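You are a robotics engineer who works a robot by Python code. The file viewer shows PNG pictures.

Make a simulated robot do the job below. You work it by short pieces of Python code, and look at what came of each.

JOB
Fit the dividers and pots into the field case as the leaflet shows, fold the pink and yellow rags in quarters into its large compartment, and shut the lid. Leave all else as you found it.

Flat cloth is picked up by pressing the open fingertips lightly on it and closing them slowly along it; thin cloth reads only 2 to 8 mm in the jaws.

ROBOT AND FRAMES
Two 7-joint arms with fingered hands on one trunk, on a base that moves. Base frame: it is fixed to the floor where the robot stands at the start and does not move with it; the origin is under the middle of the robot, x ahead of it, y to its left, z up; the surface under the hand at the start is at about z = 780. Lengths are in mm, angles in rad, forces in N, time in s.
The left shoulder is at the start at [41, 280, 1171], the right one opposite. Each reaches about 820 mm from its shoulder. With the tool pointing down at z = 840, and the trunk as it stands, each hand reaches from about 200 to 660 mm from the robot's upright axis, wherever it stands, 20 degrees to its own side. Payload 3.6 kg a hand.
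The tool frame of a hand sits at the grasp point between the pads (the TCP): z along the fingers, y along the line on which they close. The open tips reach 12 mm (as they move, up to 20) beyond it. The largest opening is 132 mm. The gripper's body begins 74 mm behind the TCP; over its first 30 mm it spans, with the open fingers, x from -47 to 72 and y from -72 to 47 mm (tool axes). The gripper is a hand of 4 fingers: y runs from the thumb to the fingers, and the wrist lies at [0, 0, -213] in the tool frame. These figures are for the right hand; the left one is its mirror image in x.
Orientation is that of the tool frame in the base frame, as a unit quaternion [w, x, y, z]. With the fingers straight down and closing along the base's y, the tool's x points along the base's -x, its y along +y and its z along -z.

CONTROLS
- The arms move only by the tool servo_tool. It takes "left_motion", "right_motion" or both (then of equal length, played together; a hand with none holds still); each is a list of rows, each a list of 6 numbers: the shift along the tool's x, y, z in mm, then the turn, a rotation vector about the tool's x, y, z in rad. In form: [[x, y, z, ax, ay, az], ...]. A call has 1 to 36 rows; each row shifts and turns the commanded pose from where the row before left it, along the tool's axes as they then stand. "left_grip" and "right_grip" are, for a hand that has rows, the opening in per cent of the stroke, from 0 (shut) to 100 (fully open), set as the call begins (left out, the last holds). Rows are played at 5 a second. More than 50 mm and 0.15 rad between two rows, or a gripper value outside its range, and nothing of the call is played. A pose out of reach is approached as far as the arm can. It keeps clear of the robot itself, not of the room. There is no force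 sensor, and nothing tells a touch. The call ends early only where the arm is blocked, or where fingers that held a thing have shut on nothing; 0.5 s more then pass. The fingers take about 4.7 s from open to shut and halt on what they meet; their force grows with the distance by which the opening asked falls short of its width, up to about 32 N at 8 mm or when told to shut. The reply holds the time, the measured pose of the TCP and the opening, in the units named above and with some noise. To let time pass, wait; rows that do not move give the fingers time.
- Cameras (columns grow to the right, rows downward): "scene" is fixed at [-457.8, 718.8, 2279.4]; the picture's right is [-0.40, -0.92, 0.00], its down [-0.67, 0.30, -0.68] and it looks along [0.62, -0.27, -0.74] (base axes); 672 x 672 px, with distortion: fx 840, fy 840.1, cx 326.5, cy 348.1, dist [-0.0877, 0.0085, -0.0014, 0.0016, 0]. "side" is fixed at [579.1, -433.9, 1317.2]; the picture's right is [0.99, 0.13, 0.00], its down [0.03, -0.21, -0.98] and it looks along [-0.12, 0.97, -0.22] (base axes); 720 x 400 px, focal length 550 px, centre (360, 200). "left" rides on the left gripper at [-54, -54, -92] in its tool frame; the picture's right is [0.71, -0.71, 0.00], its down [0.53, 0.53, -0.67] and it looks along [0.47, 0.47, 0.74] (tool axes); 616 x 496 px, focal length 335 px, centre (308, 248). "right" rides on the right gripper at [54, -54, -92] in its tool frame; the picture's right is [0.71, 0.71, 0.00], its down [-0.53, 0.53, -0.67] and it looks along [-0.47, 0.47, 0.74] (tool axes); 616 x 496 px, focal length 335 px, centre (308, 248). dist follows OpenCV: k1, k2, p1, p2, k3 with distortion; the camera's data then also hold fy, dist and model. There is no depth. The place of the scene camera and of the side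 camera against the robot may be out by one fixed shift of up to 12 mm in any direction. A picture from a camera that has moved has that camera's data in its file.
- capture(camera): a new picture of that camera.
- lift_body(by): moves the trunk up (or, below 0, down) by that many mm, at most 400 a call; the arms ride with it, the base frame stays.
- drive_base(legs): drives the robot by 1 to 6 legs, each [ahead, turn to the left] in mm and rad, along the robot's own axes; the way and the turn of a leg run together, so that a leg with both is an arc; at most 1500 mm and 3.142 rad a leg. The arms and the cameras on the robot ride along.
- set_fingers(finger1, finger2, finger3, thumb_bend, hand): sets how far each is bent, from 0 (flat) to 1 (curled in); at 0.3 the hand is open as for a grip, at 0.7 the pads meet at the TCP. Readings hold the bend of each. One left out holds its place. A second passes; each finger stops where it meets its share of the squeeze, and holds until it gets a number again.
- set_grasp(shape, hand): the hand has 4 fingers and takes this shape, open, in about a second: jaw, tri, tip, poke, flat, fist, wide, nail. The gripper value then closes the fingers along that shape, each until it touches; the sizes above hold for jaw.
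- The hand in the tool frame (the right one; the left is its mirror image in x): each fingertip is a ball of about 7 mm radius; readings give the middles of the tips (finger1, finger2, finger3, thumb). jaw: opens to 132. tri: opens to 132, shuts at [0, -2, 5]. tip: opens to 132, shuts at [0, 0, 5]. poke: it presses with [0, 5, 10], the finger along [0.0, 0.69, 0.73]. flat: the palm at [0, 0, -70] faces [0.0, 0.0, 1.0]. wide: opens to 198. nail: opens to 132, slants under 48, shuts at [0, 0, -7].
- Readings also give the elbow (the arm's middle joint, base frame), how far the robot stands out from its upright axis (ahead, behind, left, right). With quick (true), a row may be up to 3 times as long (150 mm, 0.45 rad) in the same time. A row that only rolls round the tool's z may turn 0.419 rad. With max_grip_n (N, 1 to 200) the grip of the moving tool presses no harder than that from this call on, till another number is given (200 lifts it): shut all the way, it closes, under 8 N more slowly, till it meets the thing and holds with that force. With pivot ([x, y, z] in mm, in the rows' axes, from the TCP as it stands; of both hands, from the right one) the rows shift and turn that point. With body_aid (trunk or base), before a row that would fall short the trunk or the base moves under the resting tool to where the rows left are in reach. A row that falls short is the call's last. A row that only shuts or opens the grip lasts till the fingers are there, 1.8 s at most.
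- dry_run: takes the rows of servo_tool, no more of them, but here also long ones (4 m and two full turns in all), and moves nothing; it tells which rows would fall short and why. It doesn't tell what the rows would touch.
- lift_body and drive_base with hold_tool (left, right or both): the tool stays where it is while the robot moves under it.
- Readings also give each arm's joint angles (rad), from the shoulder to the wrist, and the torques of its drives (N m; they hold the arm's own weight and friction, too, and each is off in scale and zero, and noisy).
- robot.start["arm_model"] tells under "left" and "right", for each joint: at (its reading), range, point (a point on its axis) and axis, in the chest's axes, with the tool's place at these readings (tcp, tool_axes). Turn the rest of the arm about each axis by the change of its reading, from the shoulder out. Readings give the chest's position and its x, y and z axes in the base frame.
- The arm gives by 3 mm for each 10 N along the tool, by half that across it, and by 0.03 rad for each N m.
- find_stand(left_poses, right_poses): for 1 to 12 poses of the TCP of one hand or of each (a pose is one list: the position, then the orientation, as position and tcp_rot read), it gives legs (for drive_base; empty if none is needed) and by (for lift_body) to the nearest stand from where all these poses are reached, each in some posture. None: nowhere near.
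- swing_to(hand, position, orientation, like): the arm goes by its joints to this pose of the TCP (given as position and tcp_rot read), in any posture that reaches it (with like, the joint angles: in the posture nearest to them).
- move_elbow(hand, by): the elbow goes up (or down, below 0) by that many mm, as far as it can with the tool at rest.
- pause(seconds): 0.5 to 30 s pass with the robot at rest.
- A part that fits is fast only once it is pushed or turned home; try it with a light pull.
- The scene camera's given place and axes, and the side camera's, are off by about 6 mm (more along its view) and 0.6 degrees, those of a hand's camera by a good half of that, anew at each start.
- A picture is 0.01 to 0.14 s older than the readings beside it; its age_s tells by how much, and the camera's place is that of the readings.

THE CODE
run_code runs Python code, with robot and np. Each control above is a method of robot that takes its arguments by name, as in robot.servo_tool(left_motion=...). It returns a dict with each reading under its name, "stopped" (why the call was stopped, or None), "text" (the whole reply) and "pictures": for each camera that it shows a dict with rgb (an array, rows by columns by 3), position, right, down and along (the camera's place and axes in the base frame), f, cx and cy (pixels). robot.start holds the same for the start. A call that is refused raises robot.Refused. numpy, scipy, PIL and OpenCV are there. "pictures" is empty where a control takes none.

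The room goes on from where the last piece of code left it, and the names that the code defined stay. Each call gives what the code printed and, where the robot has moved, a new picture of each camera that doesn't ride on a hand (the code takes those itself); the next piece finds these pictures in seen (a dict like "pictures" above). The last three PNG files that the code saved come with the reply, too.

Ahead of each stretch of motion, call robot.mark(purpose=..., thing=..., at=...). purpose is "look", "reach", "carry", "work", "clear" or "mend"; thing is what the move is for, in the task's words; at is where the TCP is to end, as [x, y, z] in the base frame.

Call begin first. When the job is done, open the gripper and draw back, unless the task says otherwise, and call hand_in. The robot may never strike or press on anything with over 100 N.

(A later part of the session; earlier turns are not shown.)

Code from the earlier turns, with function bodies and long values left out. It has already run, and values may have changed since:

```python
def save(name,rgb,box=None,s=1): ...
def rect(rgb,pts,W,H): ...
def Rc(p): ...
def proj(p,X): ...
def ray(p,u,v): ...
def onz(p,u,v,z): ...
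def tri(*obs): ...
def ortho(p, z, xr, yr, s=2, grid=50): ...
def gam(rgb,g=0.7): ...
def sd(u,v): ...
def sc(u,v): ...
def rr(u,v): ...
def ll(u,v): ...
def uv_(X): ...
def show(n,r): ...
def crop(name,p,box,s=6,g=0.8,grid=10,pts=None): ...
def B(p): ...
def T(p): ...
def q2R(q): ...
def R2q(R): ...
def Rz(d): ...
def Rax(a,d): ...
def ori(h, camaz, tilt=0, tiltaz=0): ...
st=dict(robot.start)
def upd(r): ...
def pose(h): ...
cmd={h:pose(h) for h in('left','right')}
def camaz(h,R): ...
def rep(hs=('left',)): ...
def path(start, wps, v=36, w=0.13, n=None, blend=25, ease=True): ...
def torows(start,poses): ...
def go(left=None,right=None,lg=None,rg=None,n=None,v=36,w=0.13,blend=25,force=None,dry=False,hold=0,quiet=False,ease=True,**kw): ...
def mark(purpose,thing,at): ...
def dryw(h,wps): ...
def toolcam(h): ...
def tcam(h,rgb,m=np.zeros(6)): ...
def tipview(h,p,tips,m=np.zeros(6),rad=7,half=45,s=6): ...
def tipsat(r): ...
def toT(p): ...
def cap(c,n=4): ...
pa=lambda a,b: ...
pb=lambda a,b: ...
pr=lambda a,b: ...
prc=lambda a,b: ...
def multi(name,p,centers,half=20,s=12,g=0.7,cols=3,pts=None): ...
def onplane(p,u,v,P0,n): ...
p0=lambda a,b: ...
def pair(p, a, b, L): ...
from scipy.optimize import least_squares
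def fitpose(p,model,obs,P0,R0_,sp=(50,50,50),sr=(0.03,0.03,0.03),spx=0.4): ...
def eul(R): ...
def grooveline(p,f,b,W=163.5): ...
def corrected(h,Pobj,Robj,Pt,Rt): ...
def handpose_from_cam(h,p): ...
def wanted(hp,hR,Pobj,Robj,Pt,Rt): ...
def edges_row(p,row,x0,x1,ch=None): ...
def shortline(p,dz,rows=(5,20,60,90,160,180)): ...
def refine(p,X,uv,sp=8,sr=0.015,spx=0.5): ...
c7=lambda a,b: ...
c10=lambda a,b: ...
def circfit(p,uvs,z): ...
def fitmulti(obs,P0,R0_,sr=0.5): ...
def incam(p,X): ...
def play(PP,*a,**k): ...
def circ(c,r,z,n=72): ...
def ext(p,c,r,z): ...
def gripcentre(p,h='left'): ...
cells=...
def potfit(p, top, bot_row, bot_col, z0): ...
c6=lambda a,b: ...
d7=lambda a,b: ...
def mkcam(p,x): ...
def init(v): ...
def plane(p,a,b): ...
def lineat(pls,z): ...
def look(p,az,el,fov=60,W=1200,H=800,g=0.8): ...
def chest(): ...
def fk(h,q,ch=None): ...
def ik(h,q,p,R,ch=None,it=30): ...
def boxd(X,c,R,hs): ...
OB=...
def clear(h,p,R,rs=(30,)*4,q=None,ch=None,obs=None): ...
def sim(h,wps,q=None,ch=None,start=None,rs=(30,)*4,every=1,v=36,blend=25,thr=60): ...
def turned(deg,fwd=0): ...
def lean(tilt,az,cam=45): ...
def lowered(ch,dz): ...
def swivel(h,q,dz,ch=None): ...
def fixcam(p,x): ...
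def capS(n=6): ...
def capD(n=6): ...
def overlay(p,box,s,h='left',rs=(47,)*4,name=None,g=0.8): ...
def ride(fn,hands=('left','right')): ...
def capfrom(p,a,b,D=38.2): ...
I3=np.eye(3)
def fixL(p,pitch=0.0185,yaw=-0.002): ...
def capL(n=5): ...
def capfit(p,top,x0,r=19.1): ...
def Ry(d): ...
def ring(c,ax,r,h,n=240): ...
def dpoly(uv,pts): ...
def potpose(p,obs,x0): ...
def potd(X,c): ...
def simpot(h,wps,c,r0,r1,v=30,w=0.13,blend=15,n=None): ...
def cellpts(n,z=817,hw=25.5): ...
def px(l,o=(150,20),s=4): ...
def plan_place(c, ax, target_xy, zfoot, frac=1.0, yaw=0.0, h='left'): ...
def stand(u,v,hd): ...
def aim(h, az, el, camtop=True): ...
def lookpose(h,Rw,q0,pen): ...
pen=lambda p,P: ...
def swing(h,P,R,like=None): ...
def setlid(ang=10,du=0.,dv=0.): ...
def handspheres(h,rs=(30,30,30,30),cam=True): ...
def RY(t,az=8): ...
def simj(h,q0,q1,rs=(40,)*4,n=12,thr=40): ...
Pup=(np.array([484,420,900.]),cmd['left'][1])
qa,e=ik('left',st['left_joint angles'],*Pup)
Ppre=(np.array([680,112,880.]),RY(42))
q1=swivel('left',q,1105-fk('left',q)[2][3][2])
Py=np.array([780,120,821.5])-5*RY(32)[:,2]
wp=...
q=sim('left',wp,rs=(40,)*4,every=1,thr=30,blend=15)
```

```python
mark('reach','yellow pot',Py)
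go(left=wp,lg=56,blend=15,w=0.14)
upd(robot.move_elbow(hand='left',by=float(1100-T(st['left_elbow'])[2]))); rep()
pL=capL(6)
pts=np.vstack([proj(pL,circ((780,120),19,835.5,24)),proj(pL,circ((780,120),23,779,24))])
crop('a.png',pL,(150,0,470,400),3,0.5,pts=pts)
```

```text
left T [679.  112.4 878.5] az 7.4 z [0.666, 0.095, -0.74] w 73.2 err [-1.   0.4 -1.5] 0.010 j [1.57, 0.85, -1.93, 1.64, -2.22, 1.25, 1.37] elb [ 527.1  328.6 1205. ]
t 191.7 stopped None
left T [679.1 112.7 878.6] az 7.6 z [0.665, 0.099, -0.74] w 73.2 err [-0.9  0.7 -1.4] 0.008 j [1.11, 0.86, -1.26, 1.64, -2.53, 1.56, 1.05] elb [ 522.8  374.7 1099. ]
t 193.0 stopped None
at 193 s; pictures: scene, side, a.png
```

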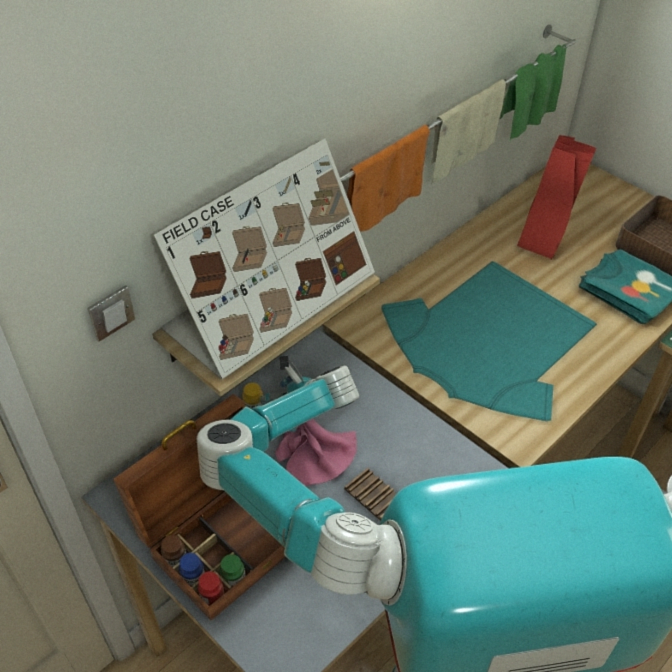

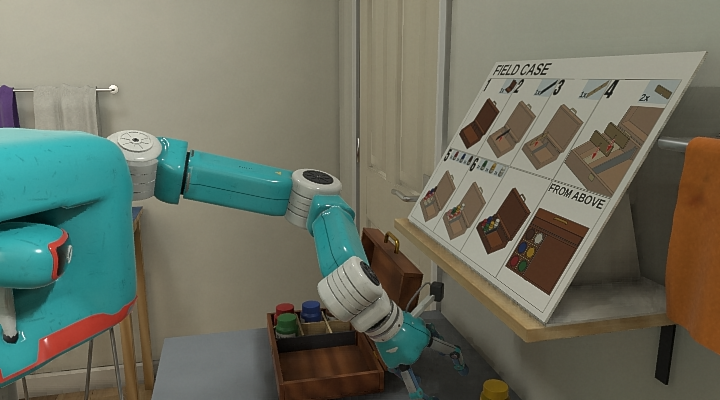

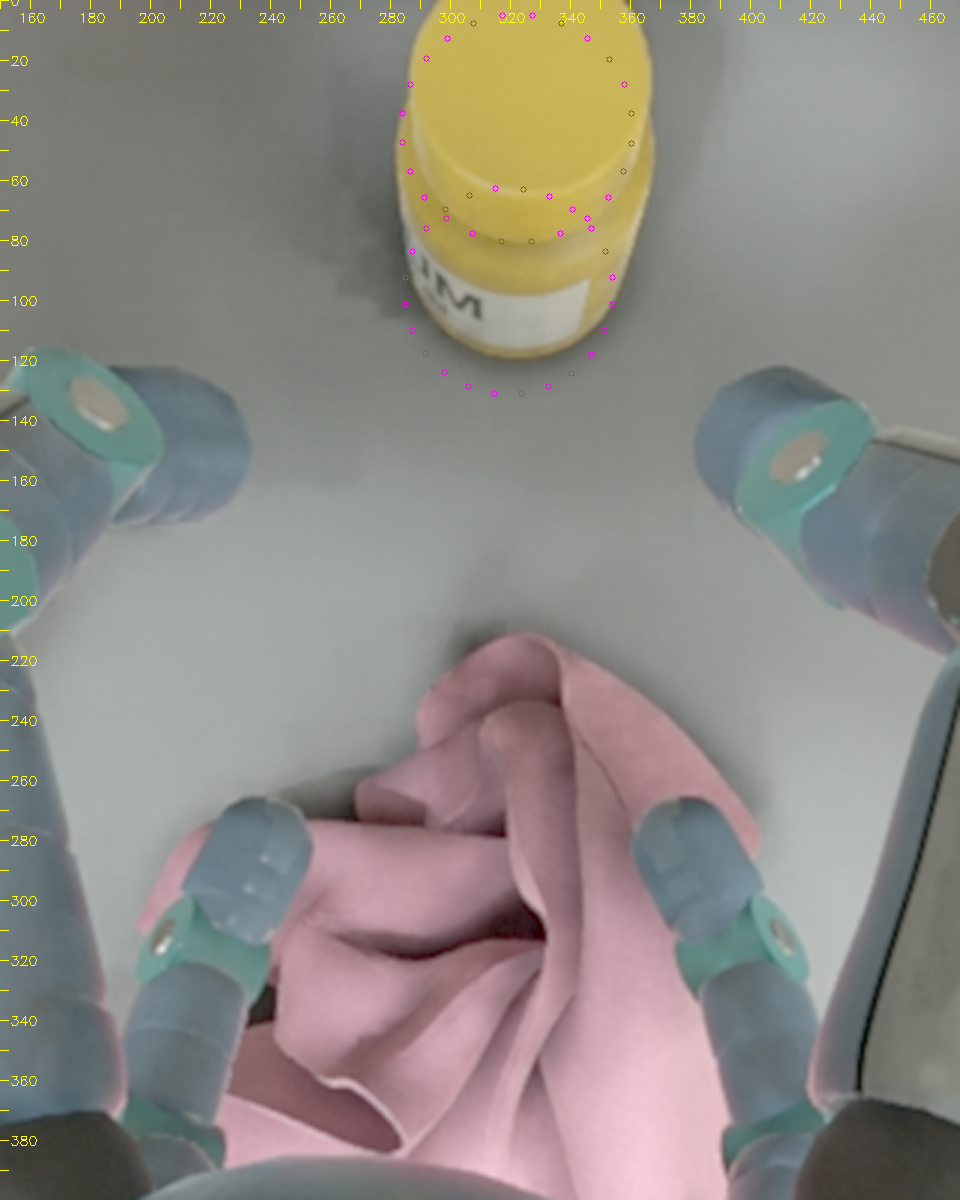

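```python
c,res=capfit(pL,[286.5,367,np.nan,65],[785,118,836]); print(c,res)
ft=least_squares(lambda x:np.r_[ext(pL,x,23,779.5)[3]-119.5,ext(pL,x,23,779.5)[:2].mean()-323.8],[785,118]).x; print('foot',ft)
cy=np.r_[(c[:2]+ft)/2,836]; OB['ypot']=(np.r_[cy[:2],807.3],I3,np.array([16,16,28.3]))
Py=np.r_[cy[:2],822]-5*RY(33)[:,2]
wp=[((Py[0]-58,Py[1]-8,853),RY(41)),((Py[0]-32,Py[1]-4.5,838),RY(38))]
q=sim('left',wp+[(Py,RY(33))],rs=(43,)*4,every=1,thr=22,v=20)
go(left=wp,v=24)
pL=capL(6)
pts=np.vstack([proj(pL,circ(cy[:2],19,836,24)),proj(pL,circ(cy[:2],23,779.5,24))])
crop('a.png',pL,(200,60,440,300),5,0.5,pts=pts)
```

```text
[784.5 118.8 841.8] [-0.  0. -0.]
foot [788.1 118.3]
0 [688. 112. 875.] elb [ 523.  373. 1097.] q [1.11, 0.85, -1.26, 1.59, -2.53, 1.52, 1.03] e0.000 {}
1 [705. 111. 865.] elb [ 521.  369. 1094.] q [1.11, 0.83, -1.26, 1.5, -2.53, 1.46, 0.99] e0.000 {}
2 [722. 111. 855.] elb [ 520.  364. 1090.] q [1.1, 0.81, -1.26, 1.41, -2.52, 1.4, 0.95] e0.000 {}
3 [739. 112. 845.] elb [ 519.  358. 1088.] q [1.1, 0.79, -1.26, 1.31, -2.49, 1.33, 0.89] e0.000 {}
4 [756. 114. 837.] elb [ 518.  352. 1086.] q [1.11, 0.77, -1.24, 1.2, -2.44, 1.26, 0.81] e0.000 {'shelf': (18, 'hand40'), 'ypot': (14, 'hand0')}
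5 [774. 117. 830.] elb [ 516.  341. 1085.] q [1.12, 0.74, -1.23, 1.06, -2.37, 1.2, 0.7] e0.000 {'shelf': (11, 'hand40'), 'ypot': (7, 'hand27')}
6 [784. 118. 826.] elb [ 515.  334. 1084.] q [1.12, 0.72, -1.22, 0.97, -2.33, 1.17, 0.64] e0.000 {'shelf': (10, 'fore61'), 'table': (19, 'hand9'), 'ypot': (10, 'hand9')}
left T [751.2 114.3 837.1] az 7.6 z [0.615, 0.09, -0.783] w 73.2 err [-0.4  0.6 -0.9] 0.010 j [1.1, 0.78, -1.25, 1.24, -2.47, 1.29, 0.85] elb [ 517.3  354.4 1086. ]
t 194.5 stopped None
at 194 s; pictures: scene, side, a.png
```

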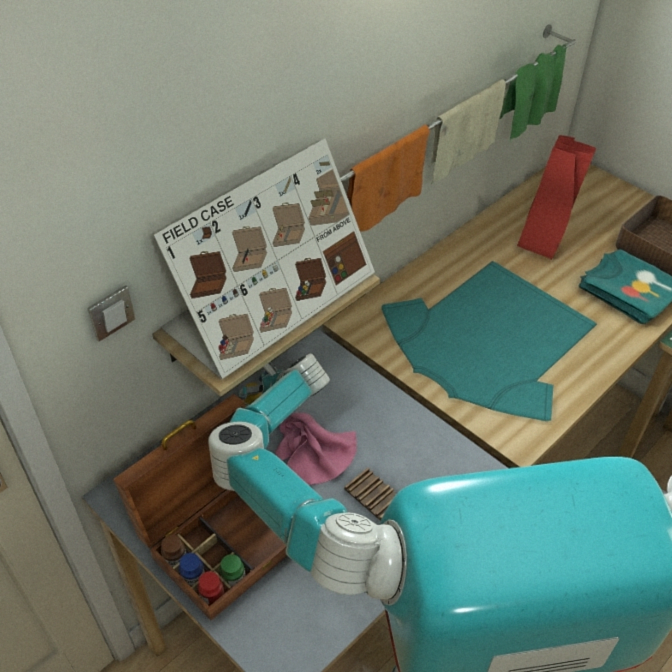

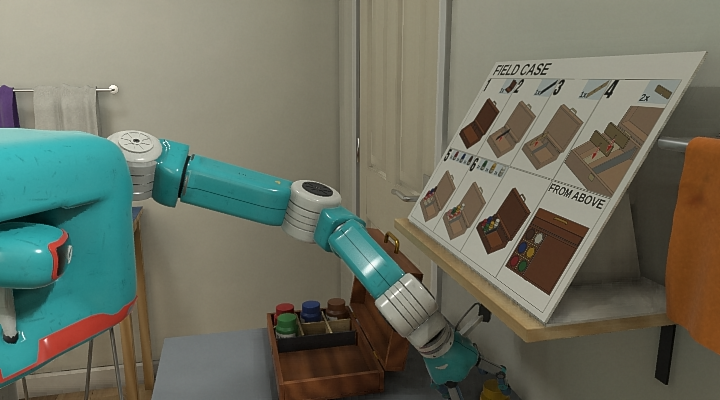

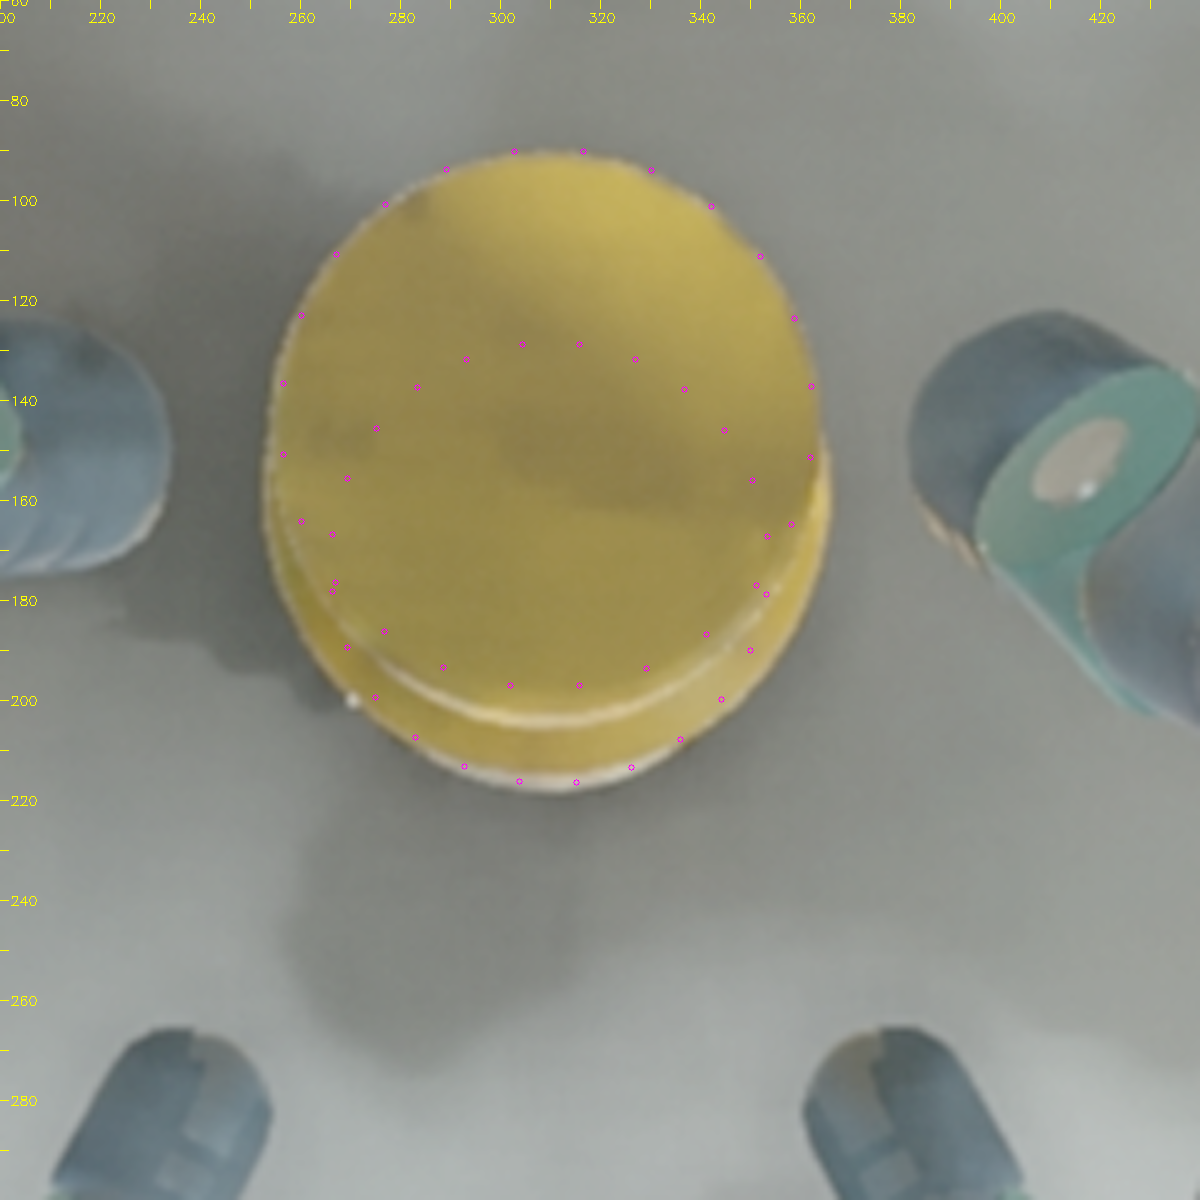

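```python
c,res=capfit(pL,[254,363.5,90,200],[785,118,836]); print(c,res); cy=c.copy()
Rg=RY(33); Py=np.r_[c[0]-1.5,c[1]-0.3,c[2]-15]-5*Rg[:,2]; print(Py)
sim('left',[(Py,Rg)],rs=(40,)*4,every=1,thr=22,v=20)
go(left=[(Py+[0.4,-0.6,0.5],Rg)],v=16,lg=50)
pL=capL(5); pp,R=pose('left'); tips=pp+np.array(st['left_fingertips'])@R.T; print(tips.round(1),tips.mean(0))
crop('a.png',pL,(170,100,470,400),3,0.55,pts=np.vstack([proj(pL,circ(cy[:2],19.1,cy[2],36)),proj(pL,tips)]))
pD=capD(); crop('b.png',pD,(380,250,560,400),6,0.7)
```

```text
[785.2 118.6 838.3] [ 0.2 -0.2 -0.2  0.2]
[781.  118.  827.5]
0 [759. 115. 835.] elb [ 517.  350. 1085.] q [1.11, 0.77, -1.24, 1.18, -2.43, 1.25, 0.8] e0.000 {'shelf': (16, 'hand40'), 'ypot': (10, 'hand0')}
1 [774. 117. 830.] elb [ 516.  342. 1085.] q [1.12, 0.74, -1.22, 1.06, -2.37, 1.2, 0.7] e0.000 {'shelf': (10, 'hand40'), 'ypot': (5, 'hand27')}
2 [781. 118. 828.] elb [ 515.  336. 1084.] q [1.12, 0.72, -1.22, 0.99, -2.33, 1.18, 0.65] e0.000 {'shelf': (10, 'hand40'), 'ypot': (6, 'hand27')}
left T [780.8 118.5 827.1] az 7.9 z [0.544, 0.084, -0.835] w 66.1 err [-0.6  1.1 -0.9] 0.010 j [1.12, 0.73, -1.22, 1.01, -2.34, 1.18, 0.66] elb [ 515.4  336.9 1084.8]
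t 195.4 stopped None
[[802.5 149.5 838.5]
 [756.6 143.7 808. ]
 [764.3  88.8 807.2]
 [810.8  93.9 838.2]] [783.6 119.  823. ]
at 195 s; pictures: scene, side, a.png, b.png
```

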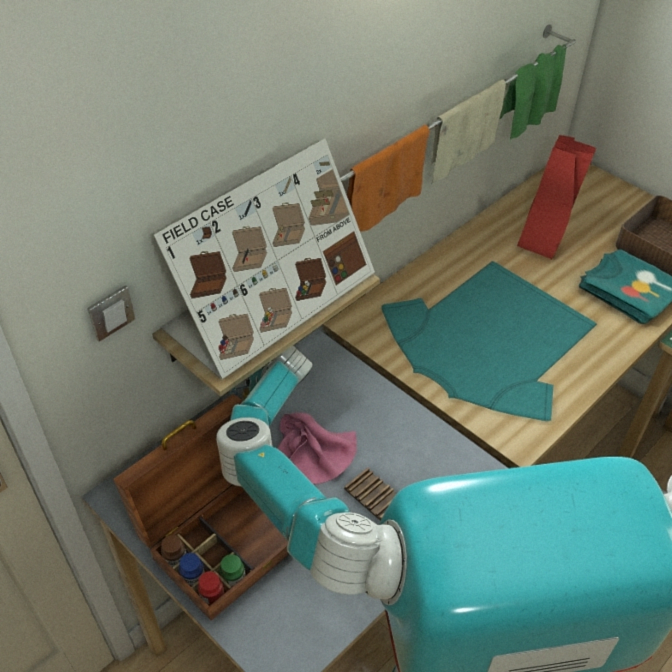

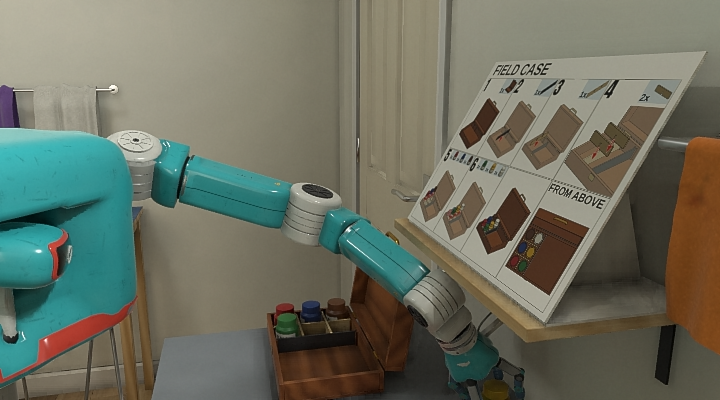

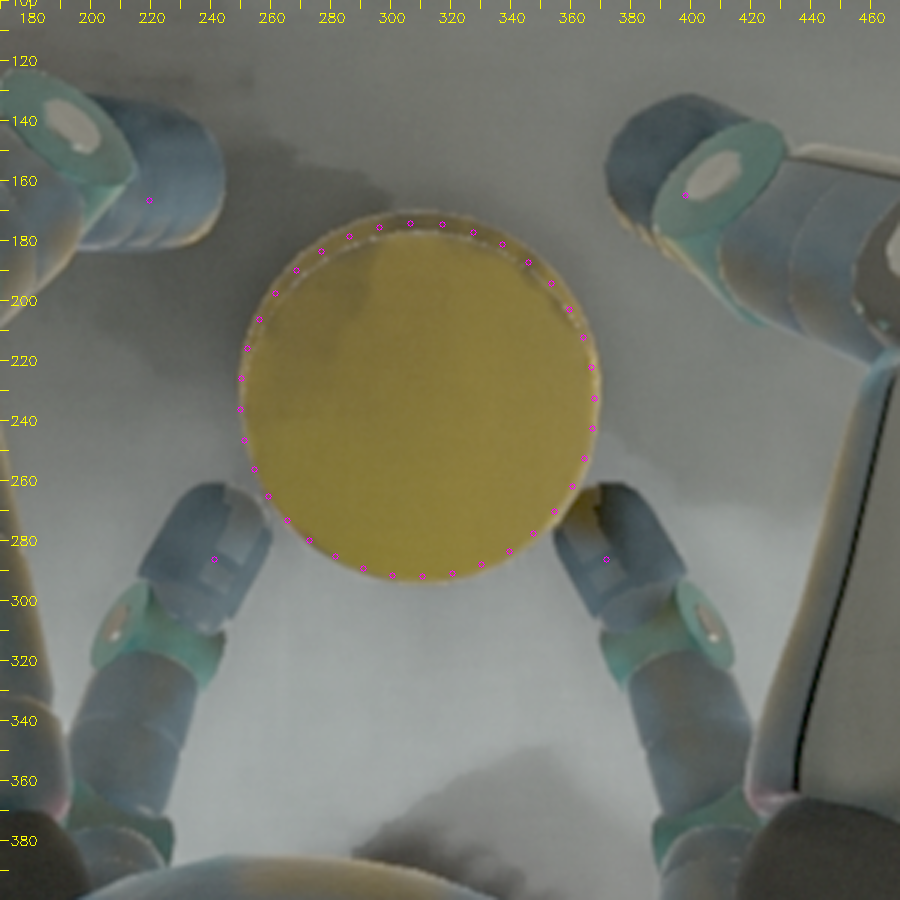

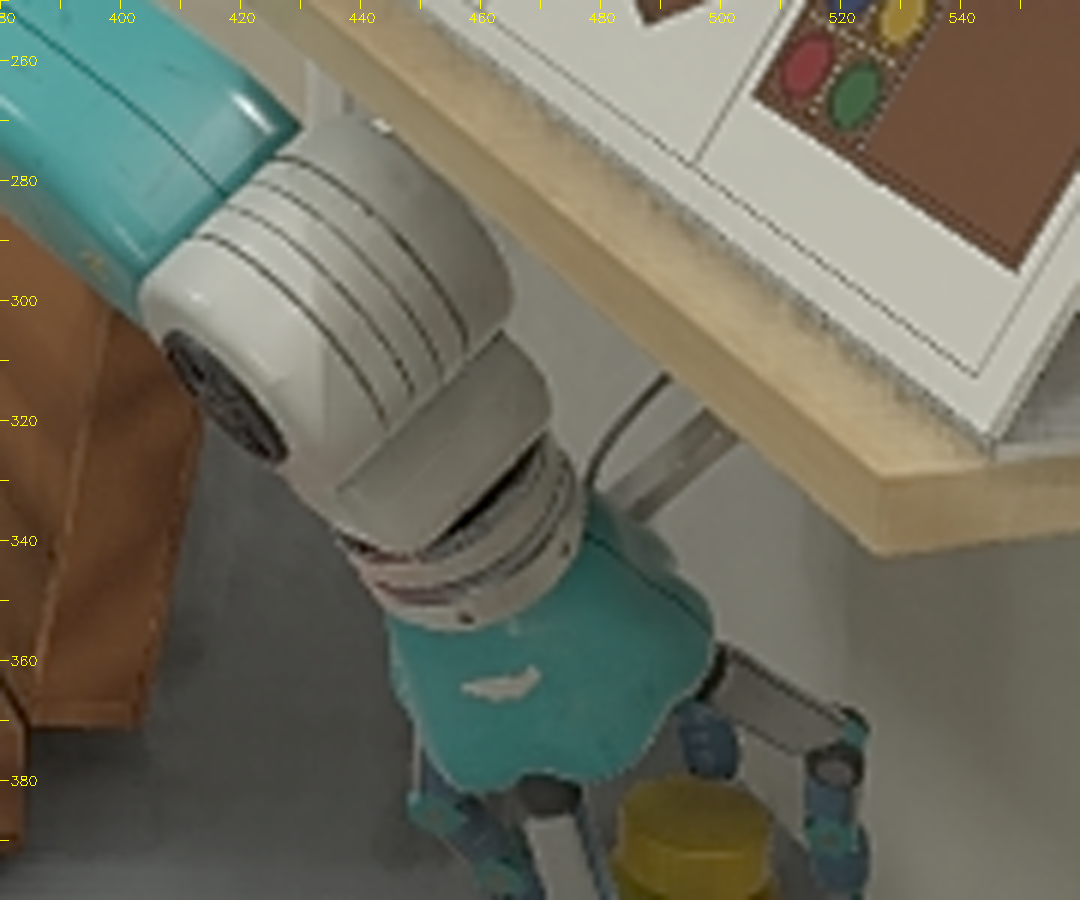

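```python
go(left=[(cmd['left'][0]+[-0.5,0,-1.5],cmd['left'][1])],lg=0,force=18,n=1,hold=5)
print(st['left_bend'],st['left_fingertips'])
pL=capL(5); pp,R=pose('left'); tips=pp+np.array(st['left_fingertips'])@R.T; print(tips.round(1),tips.mean(0))
crop('a.png',pL,(150,20,470,340),4,0.5,pts=np.vstack([proj(pL,circ(cy[:2],19.1,cy[2],36)),proj(pL,tips)]))
pD=capD(); crop('b.png',pD,(440,340,540,400),10,0.6)
```

```text
left T [780.2 118.2 825.6] az 7.9 z [0.547, 0.082, -0.833] w 41.6 err [-0.7  0.8 -0.9] 0.011 j [1.12, 0.73, -1.22, 1.01, -2.35, 1.18, 0.67] elb [ 515.3  337.1 1084.1]
t 197.1 stopped None
[0.6, 0.57, 0.56, 0.58] [[-24.2, 0.4, 5.0], [-0.3, 29.3, 5.9], [29.8, 0.1, 4.5], [-0.4, -24.3, 4.7]]
[[794.3 137.8 830.8]
 [763.5 137.  809.5]
 [768.1  95.3 810.1]
 [799.5 103.9 831.2]] [781.4 118.5 820.4]
at 197 s; pictures: scene, side, a.png, b.png
```

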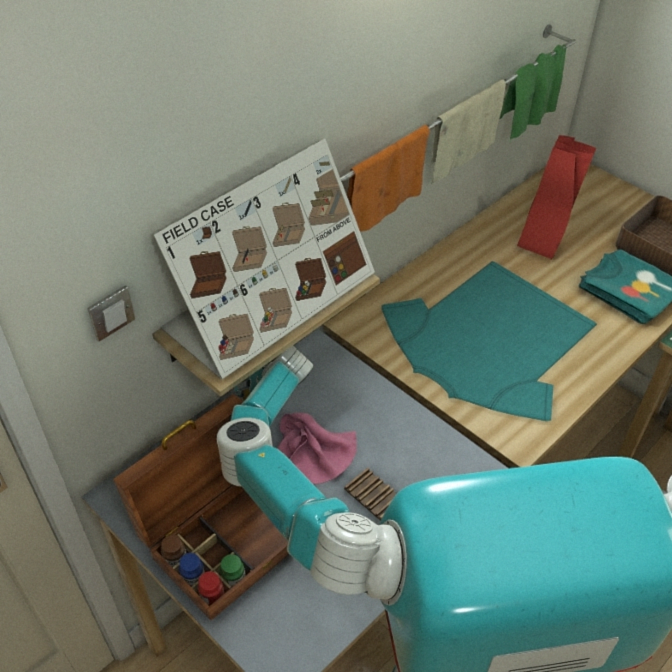

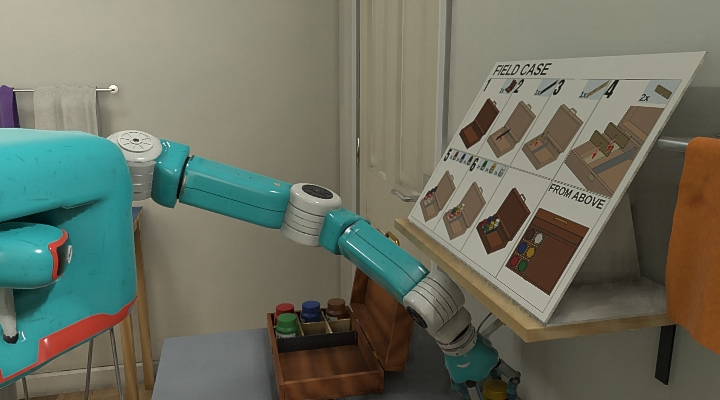

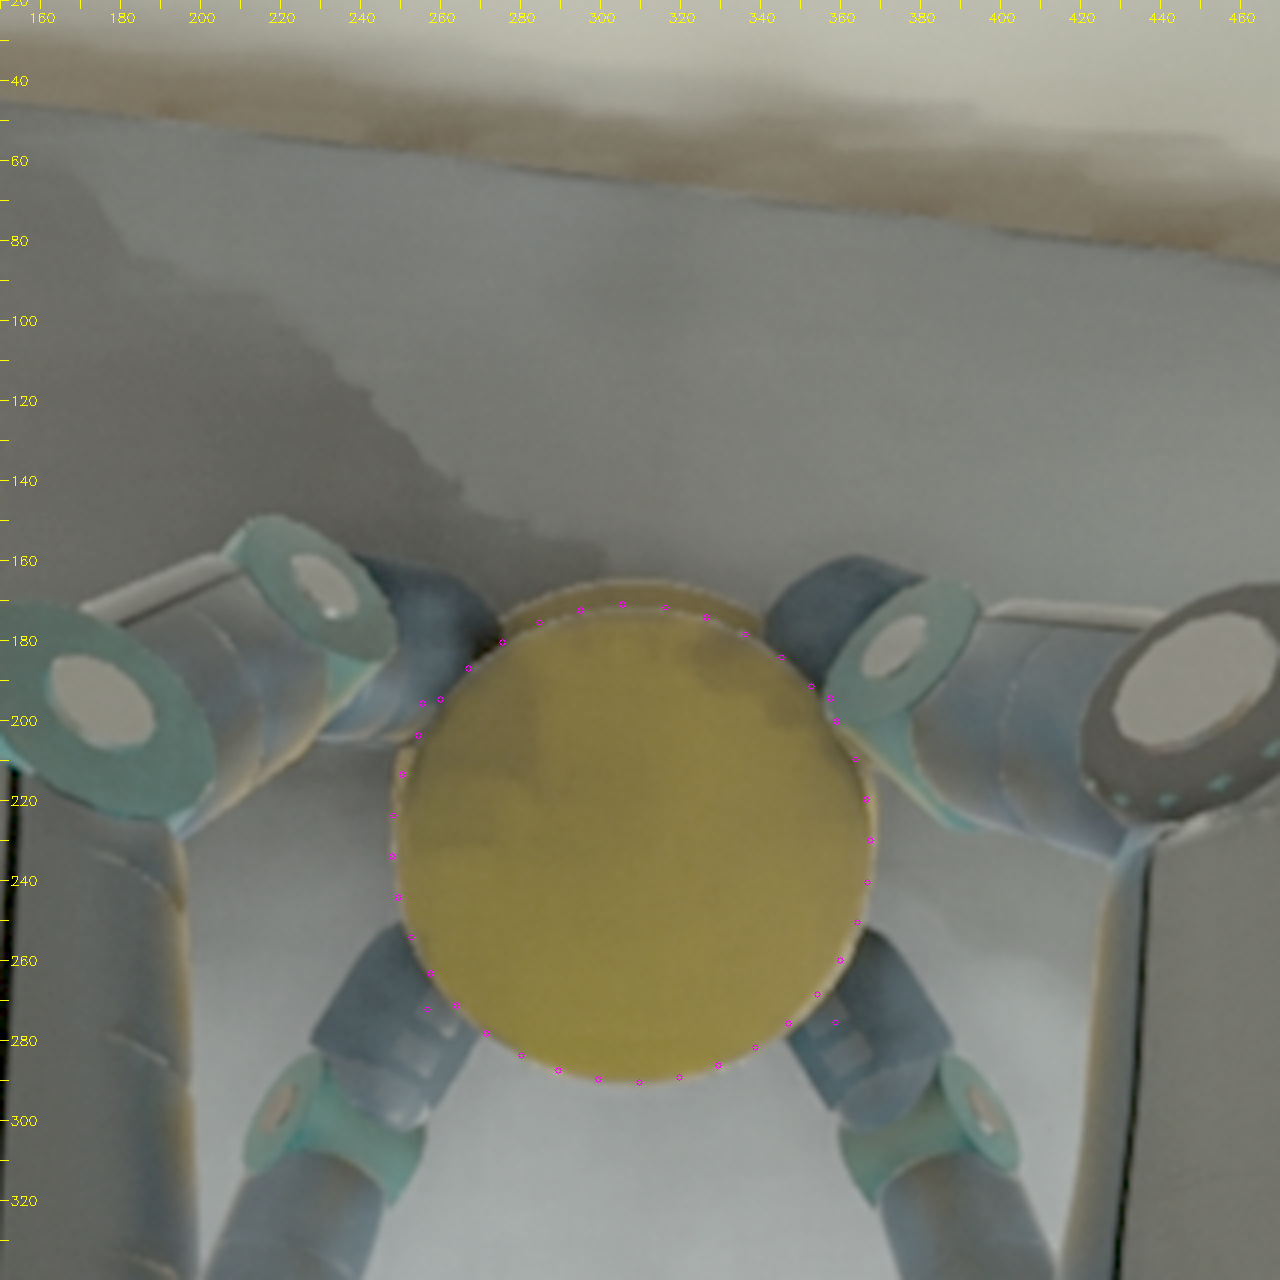

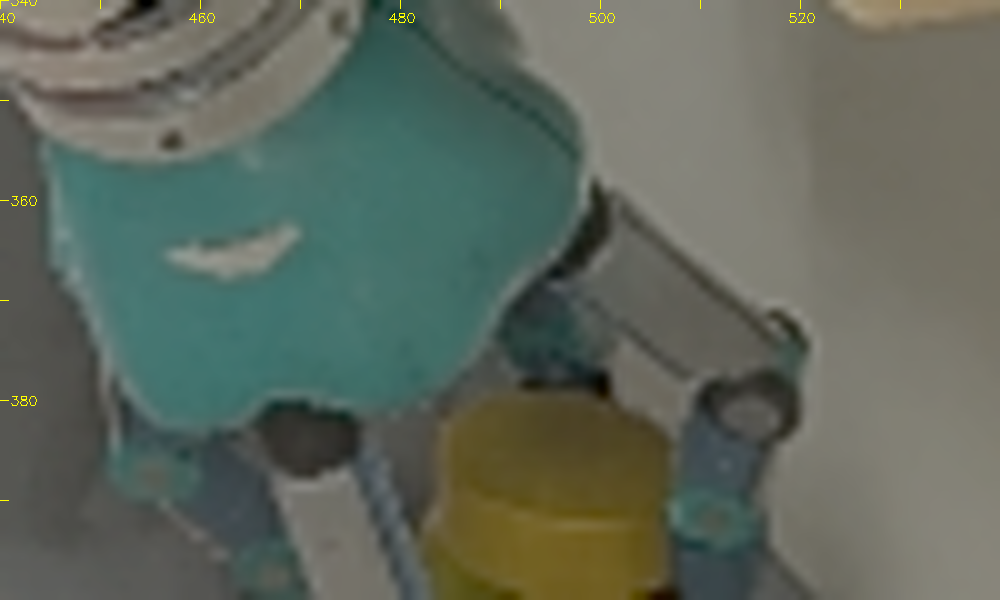

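```python
OB.pop('ypot',None)
wp=[((773,116.5,833),RY(36)),((748,113,853),RY(42)),((690,110,888),RY(42)),((600,125,908),RY(36,20)),((545,210,910),RY(33,45)),((536,370,905),RY(33,80)),((535,426,885),RY(33,91))]
q=sim('left',wp,rs=(27,)*4,every=1,thr=25,blend=12,v=32)
```

```text
0 [771. 116. 834.] elb [ 517.  345. 1086.] q [1.12, 0.75, -1.24, 1.1, -2.41, 1.22, 0.75] e0.000 {'shelf': (12, 'hand40')}
1 [748. 113. 853.] elb [ 520.  358. 1091.] q [1.12, 0.8, -1.27, 1.31, -2.52, 1.33, 0.91] e0.000 {}
2 [721. 112. 869.] elb [ 522.  366. 1098.] q [1.12, 0.83, -1.27, 1.45, -2.52, 1.42, 0.96] e0.000 {}
3 [694. 110. 885.] elb [ 524.  372. 1104.] q [1.13, 0.86, -1.26, 1.58, -2.51, 1.52, 1.02] e0.000 {}
4 [664. 114. 894.] elb [ 524.  373. 1105.] q [1.13, 0.86, -1.24, 1.67, -2.47, 1.63, 1.1] e0.000 {'shelf': (21, 'hand49')}
5 [634. 119. 900.] elb [ 524.  371. 1104.] q [1.13, 0.86, -1.21, 1.75, -2.42, 1.74, 1.19] e0.000 {'shelf': (22, 'hand49')}
6 [604. 125. 907.] elb [ 523.  369. 1101.] q [1.12, 0.84, -1.17, 1.82, -2.36, 1.85, 1.29] e0.000 {}
7 [586. 147. 909.] elb [ 522.  378. 1096.] q [1.09, 0.86, -1.14, 1.89, -2.32, 1.94, 1.42] e0.000 {}
8 [570. 172. 909.] elb [ 522.  390. 1095.] q [1.06, 0.89, -1.12, 1.95, -2.25, 2.01, 1.56] e0.000 {}
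9 [554. 197. 910.] elb [ 525.  402. 1111.] q [1.09, 0.95, -1.18, 2.01, -2.13, 2.01, 1.75] e0.000 {}
10 [544. 225. 910.] elb [ 525.  420. 1119.] q [1.09, 1.02, -1.19, 2.06, -2.05, 2.01, 1.89] e0.000 {}
11 [542. 256. 909.] elb [ 522.  445. 1123.] q [1.05, 1.09, -1.17, 2.09, -2.0, 2.01, 1.97] e0.000 {}
12 [541. 288. 908.] elb [ 517.  470. 1128.] q [1.0, 1.17, -1.14, 2.12, -1.96, 2.0, 2.05] e0.000 {}
13 [539. 320. 907.] elb [ 509.  496. 1135.] q [0.95, 1.25, -1.11, 2.14, -1.92, 1.98, 2.11] e0.000 {}
14 [537. 351. 906.] elb [ 499.  522. 1144.] q [0.9, 1.34, -1.09, 2.15, -1.87, 1.95, 2.17] e0.000 {}
15 [536. 382. 901.] elb [ 488.  545. 1154.] q [0.84, 1.42, -1.07, 2.14, -1.84, 1.9, 2.21] e0.000 {}
16 [535. 411. 890.] elb [ 476.  564. 1163.] q [0.78, 1.49, -1.07, 2.13, -1.83, 1.83, 2.23] e0.000 {}
17 [535. 426. 885.] elb [ 471.  572. 1167.] q [0.75, 1.52, -1.07, 2.11, -1.82, 1.79, 2.24] e0.000 {}
at 197 s; pictures: none, as the robot has not moved
```

```python
mark('carry','yellow pot',(535,426,838))
wp[-1]=((535,426,890),RY(33,91))
go(left=wp,blend=12,v=32)
print(st['left_bend'],st['left_fingertips'])
pL=capL(8)
crop('a.png',pL,(150,20,470,340),4,0.5,pts=np.vstack([proj(pL,cellpts(n)) for n in cells]))
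pD=capD(); crop('b.png',pD,(250,240,370,350),10,0.6)
```

```text
left T [534.3 426.4 890.1] az 91.1 z [-0.008, 0.551, -0.834] w 41.6 err [-0.7  0.4  0.1] 0.008 j [1.19, 1.57, -1.6, 2.13, -1.75, 1.64, 2.28] elb [ 479.6  554.6 1215.1]
t 201.2 stopped None
[0.61, 0.57, 0.57, 0.58] [[-22.8, -0.1, 4.4], [-0.6, 27.9, 4.4], [28.6, 0.3, 5.4], [-0.4, -24.3, 4.7]]
at 201 s; pictures: scene, side, a.png, b.png
```

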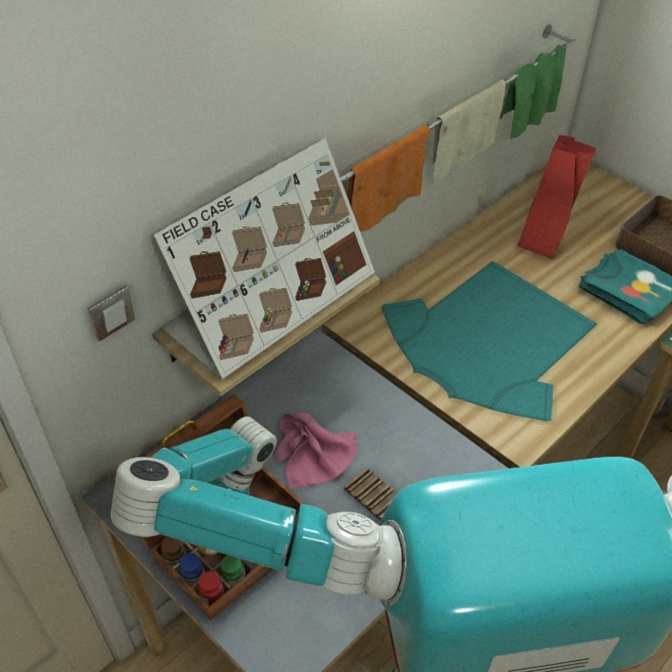

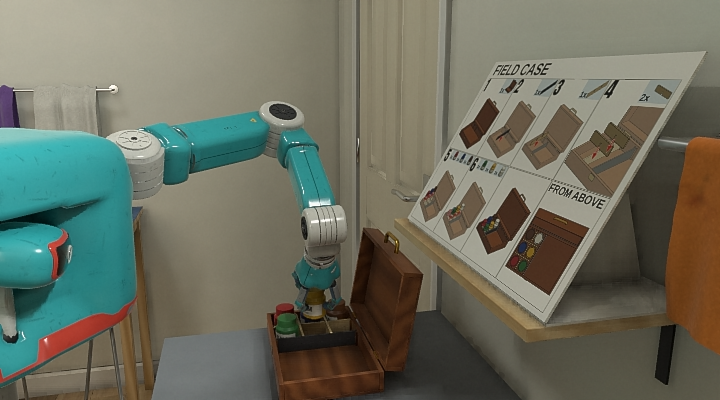

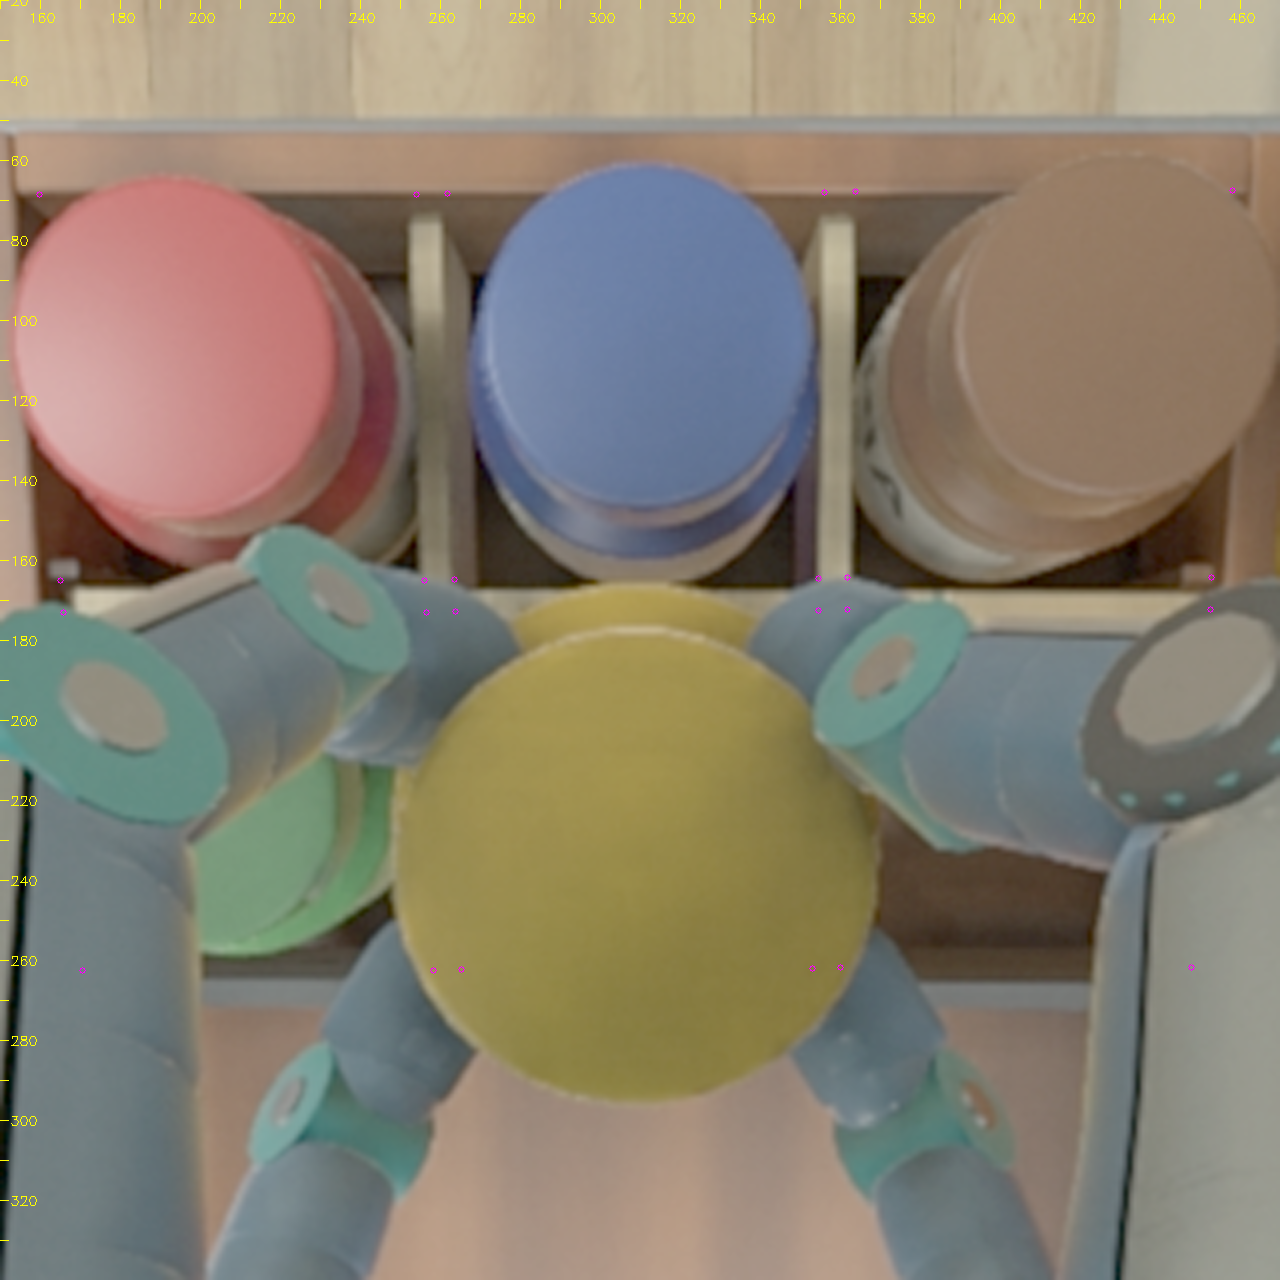

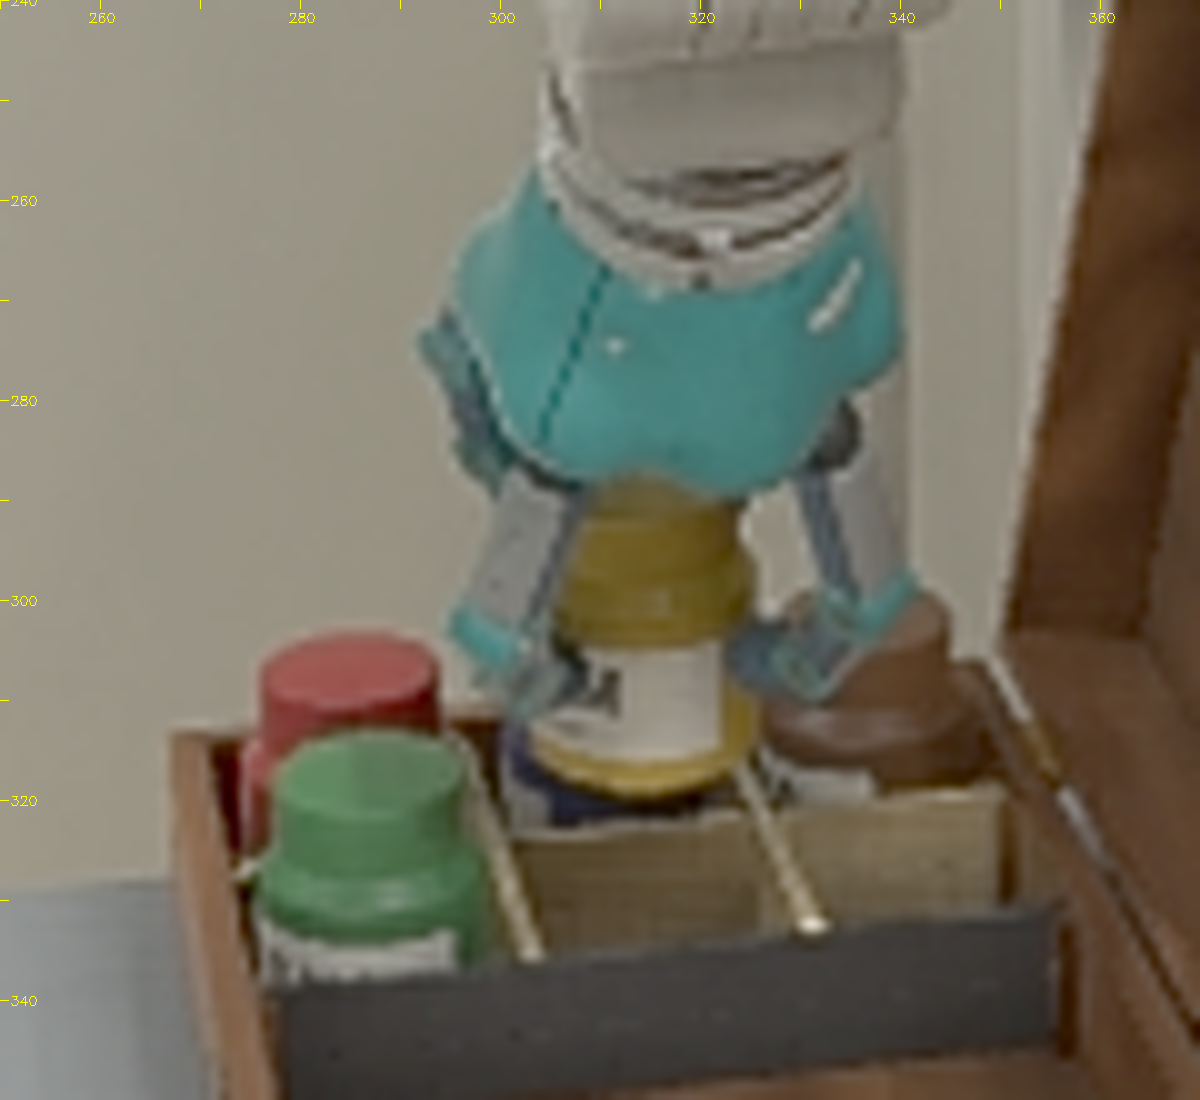

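```python
c,res=capfit(pL,[249.3,368.5,176.5,295.3],[535,430,902]); print(c,res)
ax1=Rz(91)@np.array([-np.sin(np.radians(3.3)),0,np.cos(np.radians(3.3))])
print('foot',c-56*ax1)
A=plan_place(c,ax1,(535.0,430.0),830,1.0,0); Bq=plan_place(c,ax1,(535.0,430.0),803,1.0,0)
print(A[0],Bq[0],np.degrees(np.arccos(-Bq[1][2,2])))
go(left=[A,Bq],v=14,w=0.06,blend=2)
pp,R=pose('left'); tips=pp+np.array(st['left_fingertips'])@R.T; print(tips.round(1))
pL=capL(4); pD=capD()
crop('a.png',pL,(150,20,470,340),3,0.55)
crop('b.png',pD,(260,270,360,360),12,0.6); print(st['left_joint torques'])
```

```text
[534.9 429.  902.3] [-0.  0.  0. -0.]
foot [534.9 432.3 846.4]
[535.1 426.3 873.8] [535.1 426.3 846.8] 29.700000000000003
left T [535.1 426.8 847.2] az 91.2 z [-0.004, 0.501, -0.865] w 41.6 err [-0.   0.6  0.4] 0.008 j [1.14, 1.54, -1.66, 2.09, -1.82, 1.49, 2.29] elb [ 482.5  551.1 1200.9]
t 202.6 stopped None
[[518.7 442.8 851.4]
 [515.2 412.  833.6]
 [555.4 412.2 832.4]
 [551.6 444.6 852. ]]
[7.95, 6.87, 3.62, 0.96, 0.03, 0.49, 0.01]
at 203 s; pictures: scene, side, a.png, b.png
```

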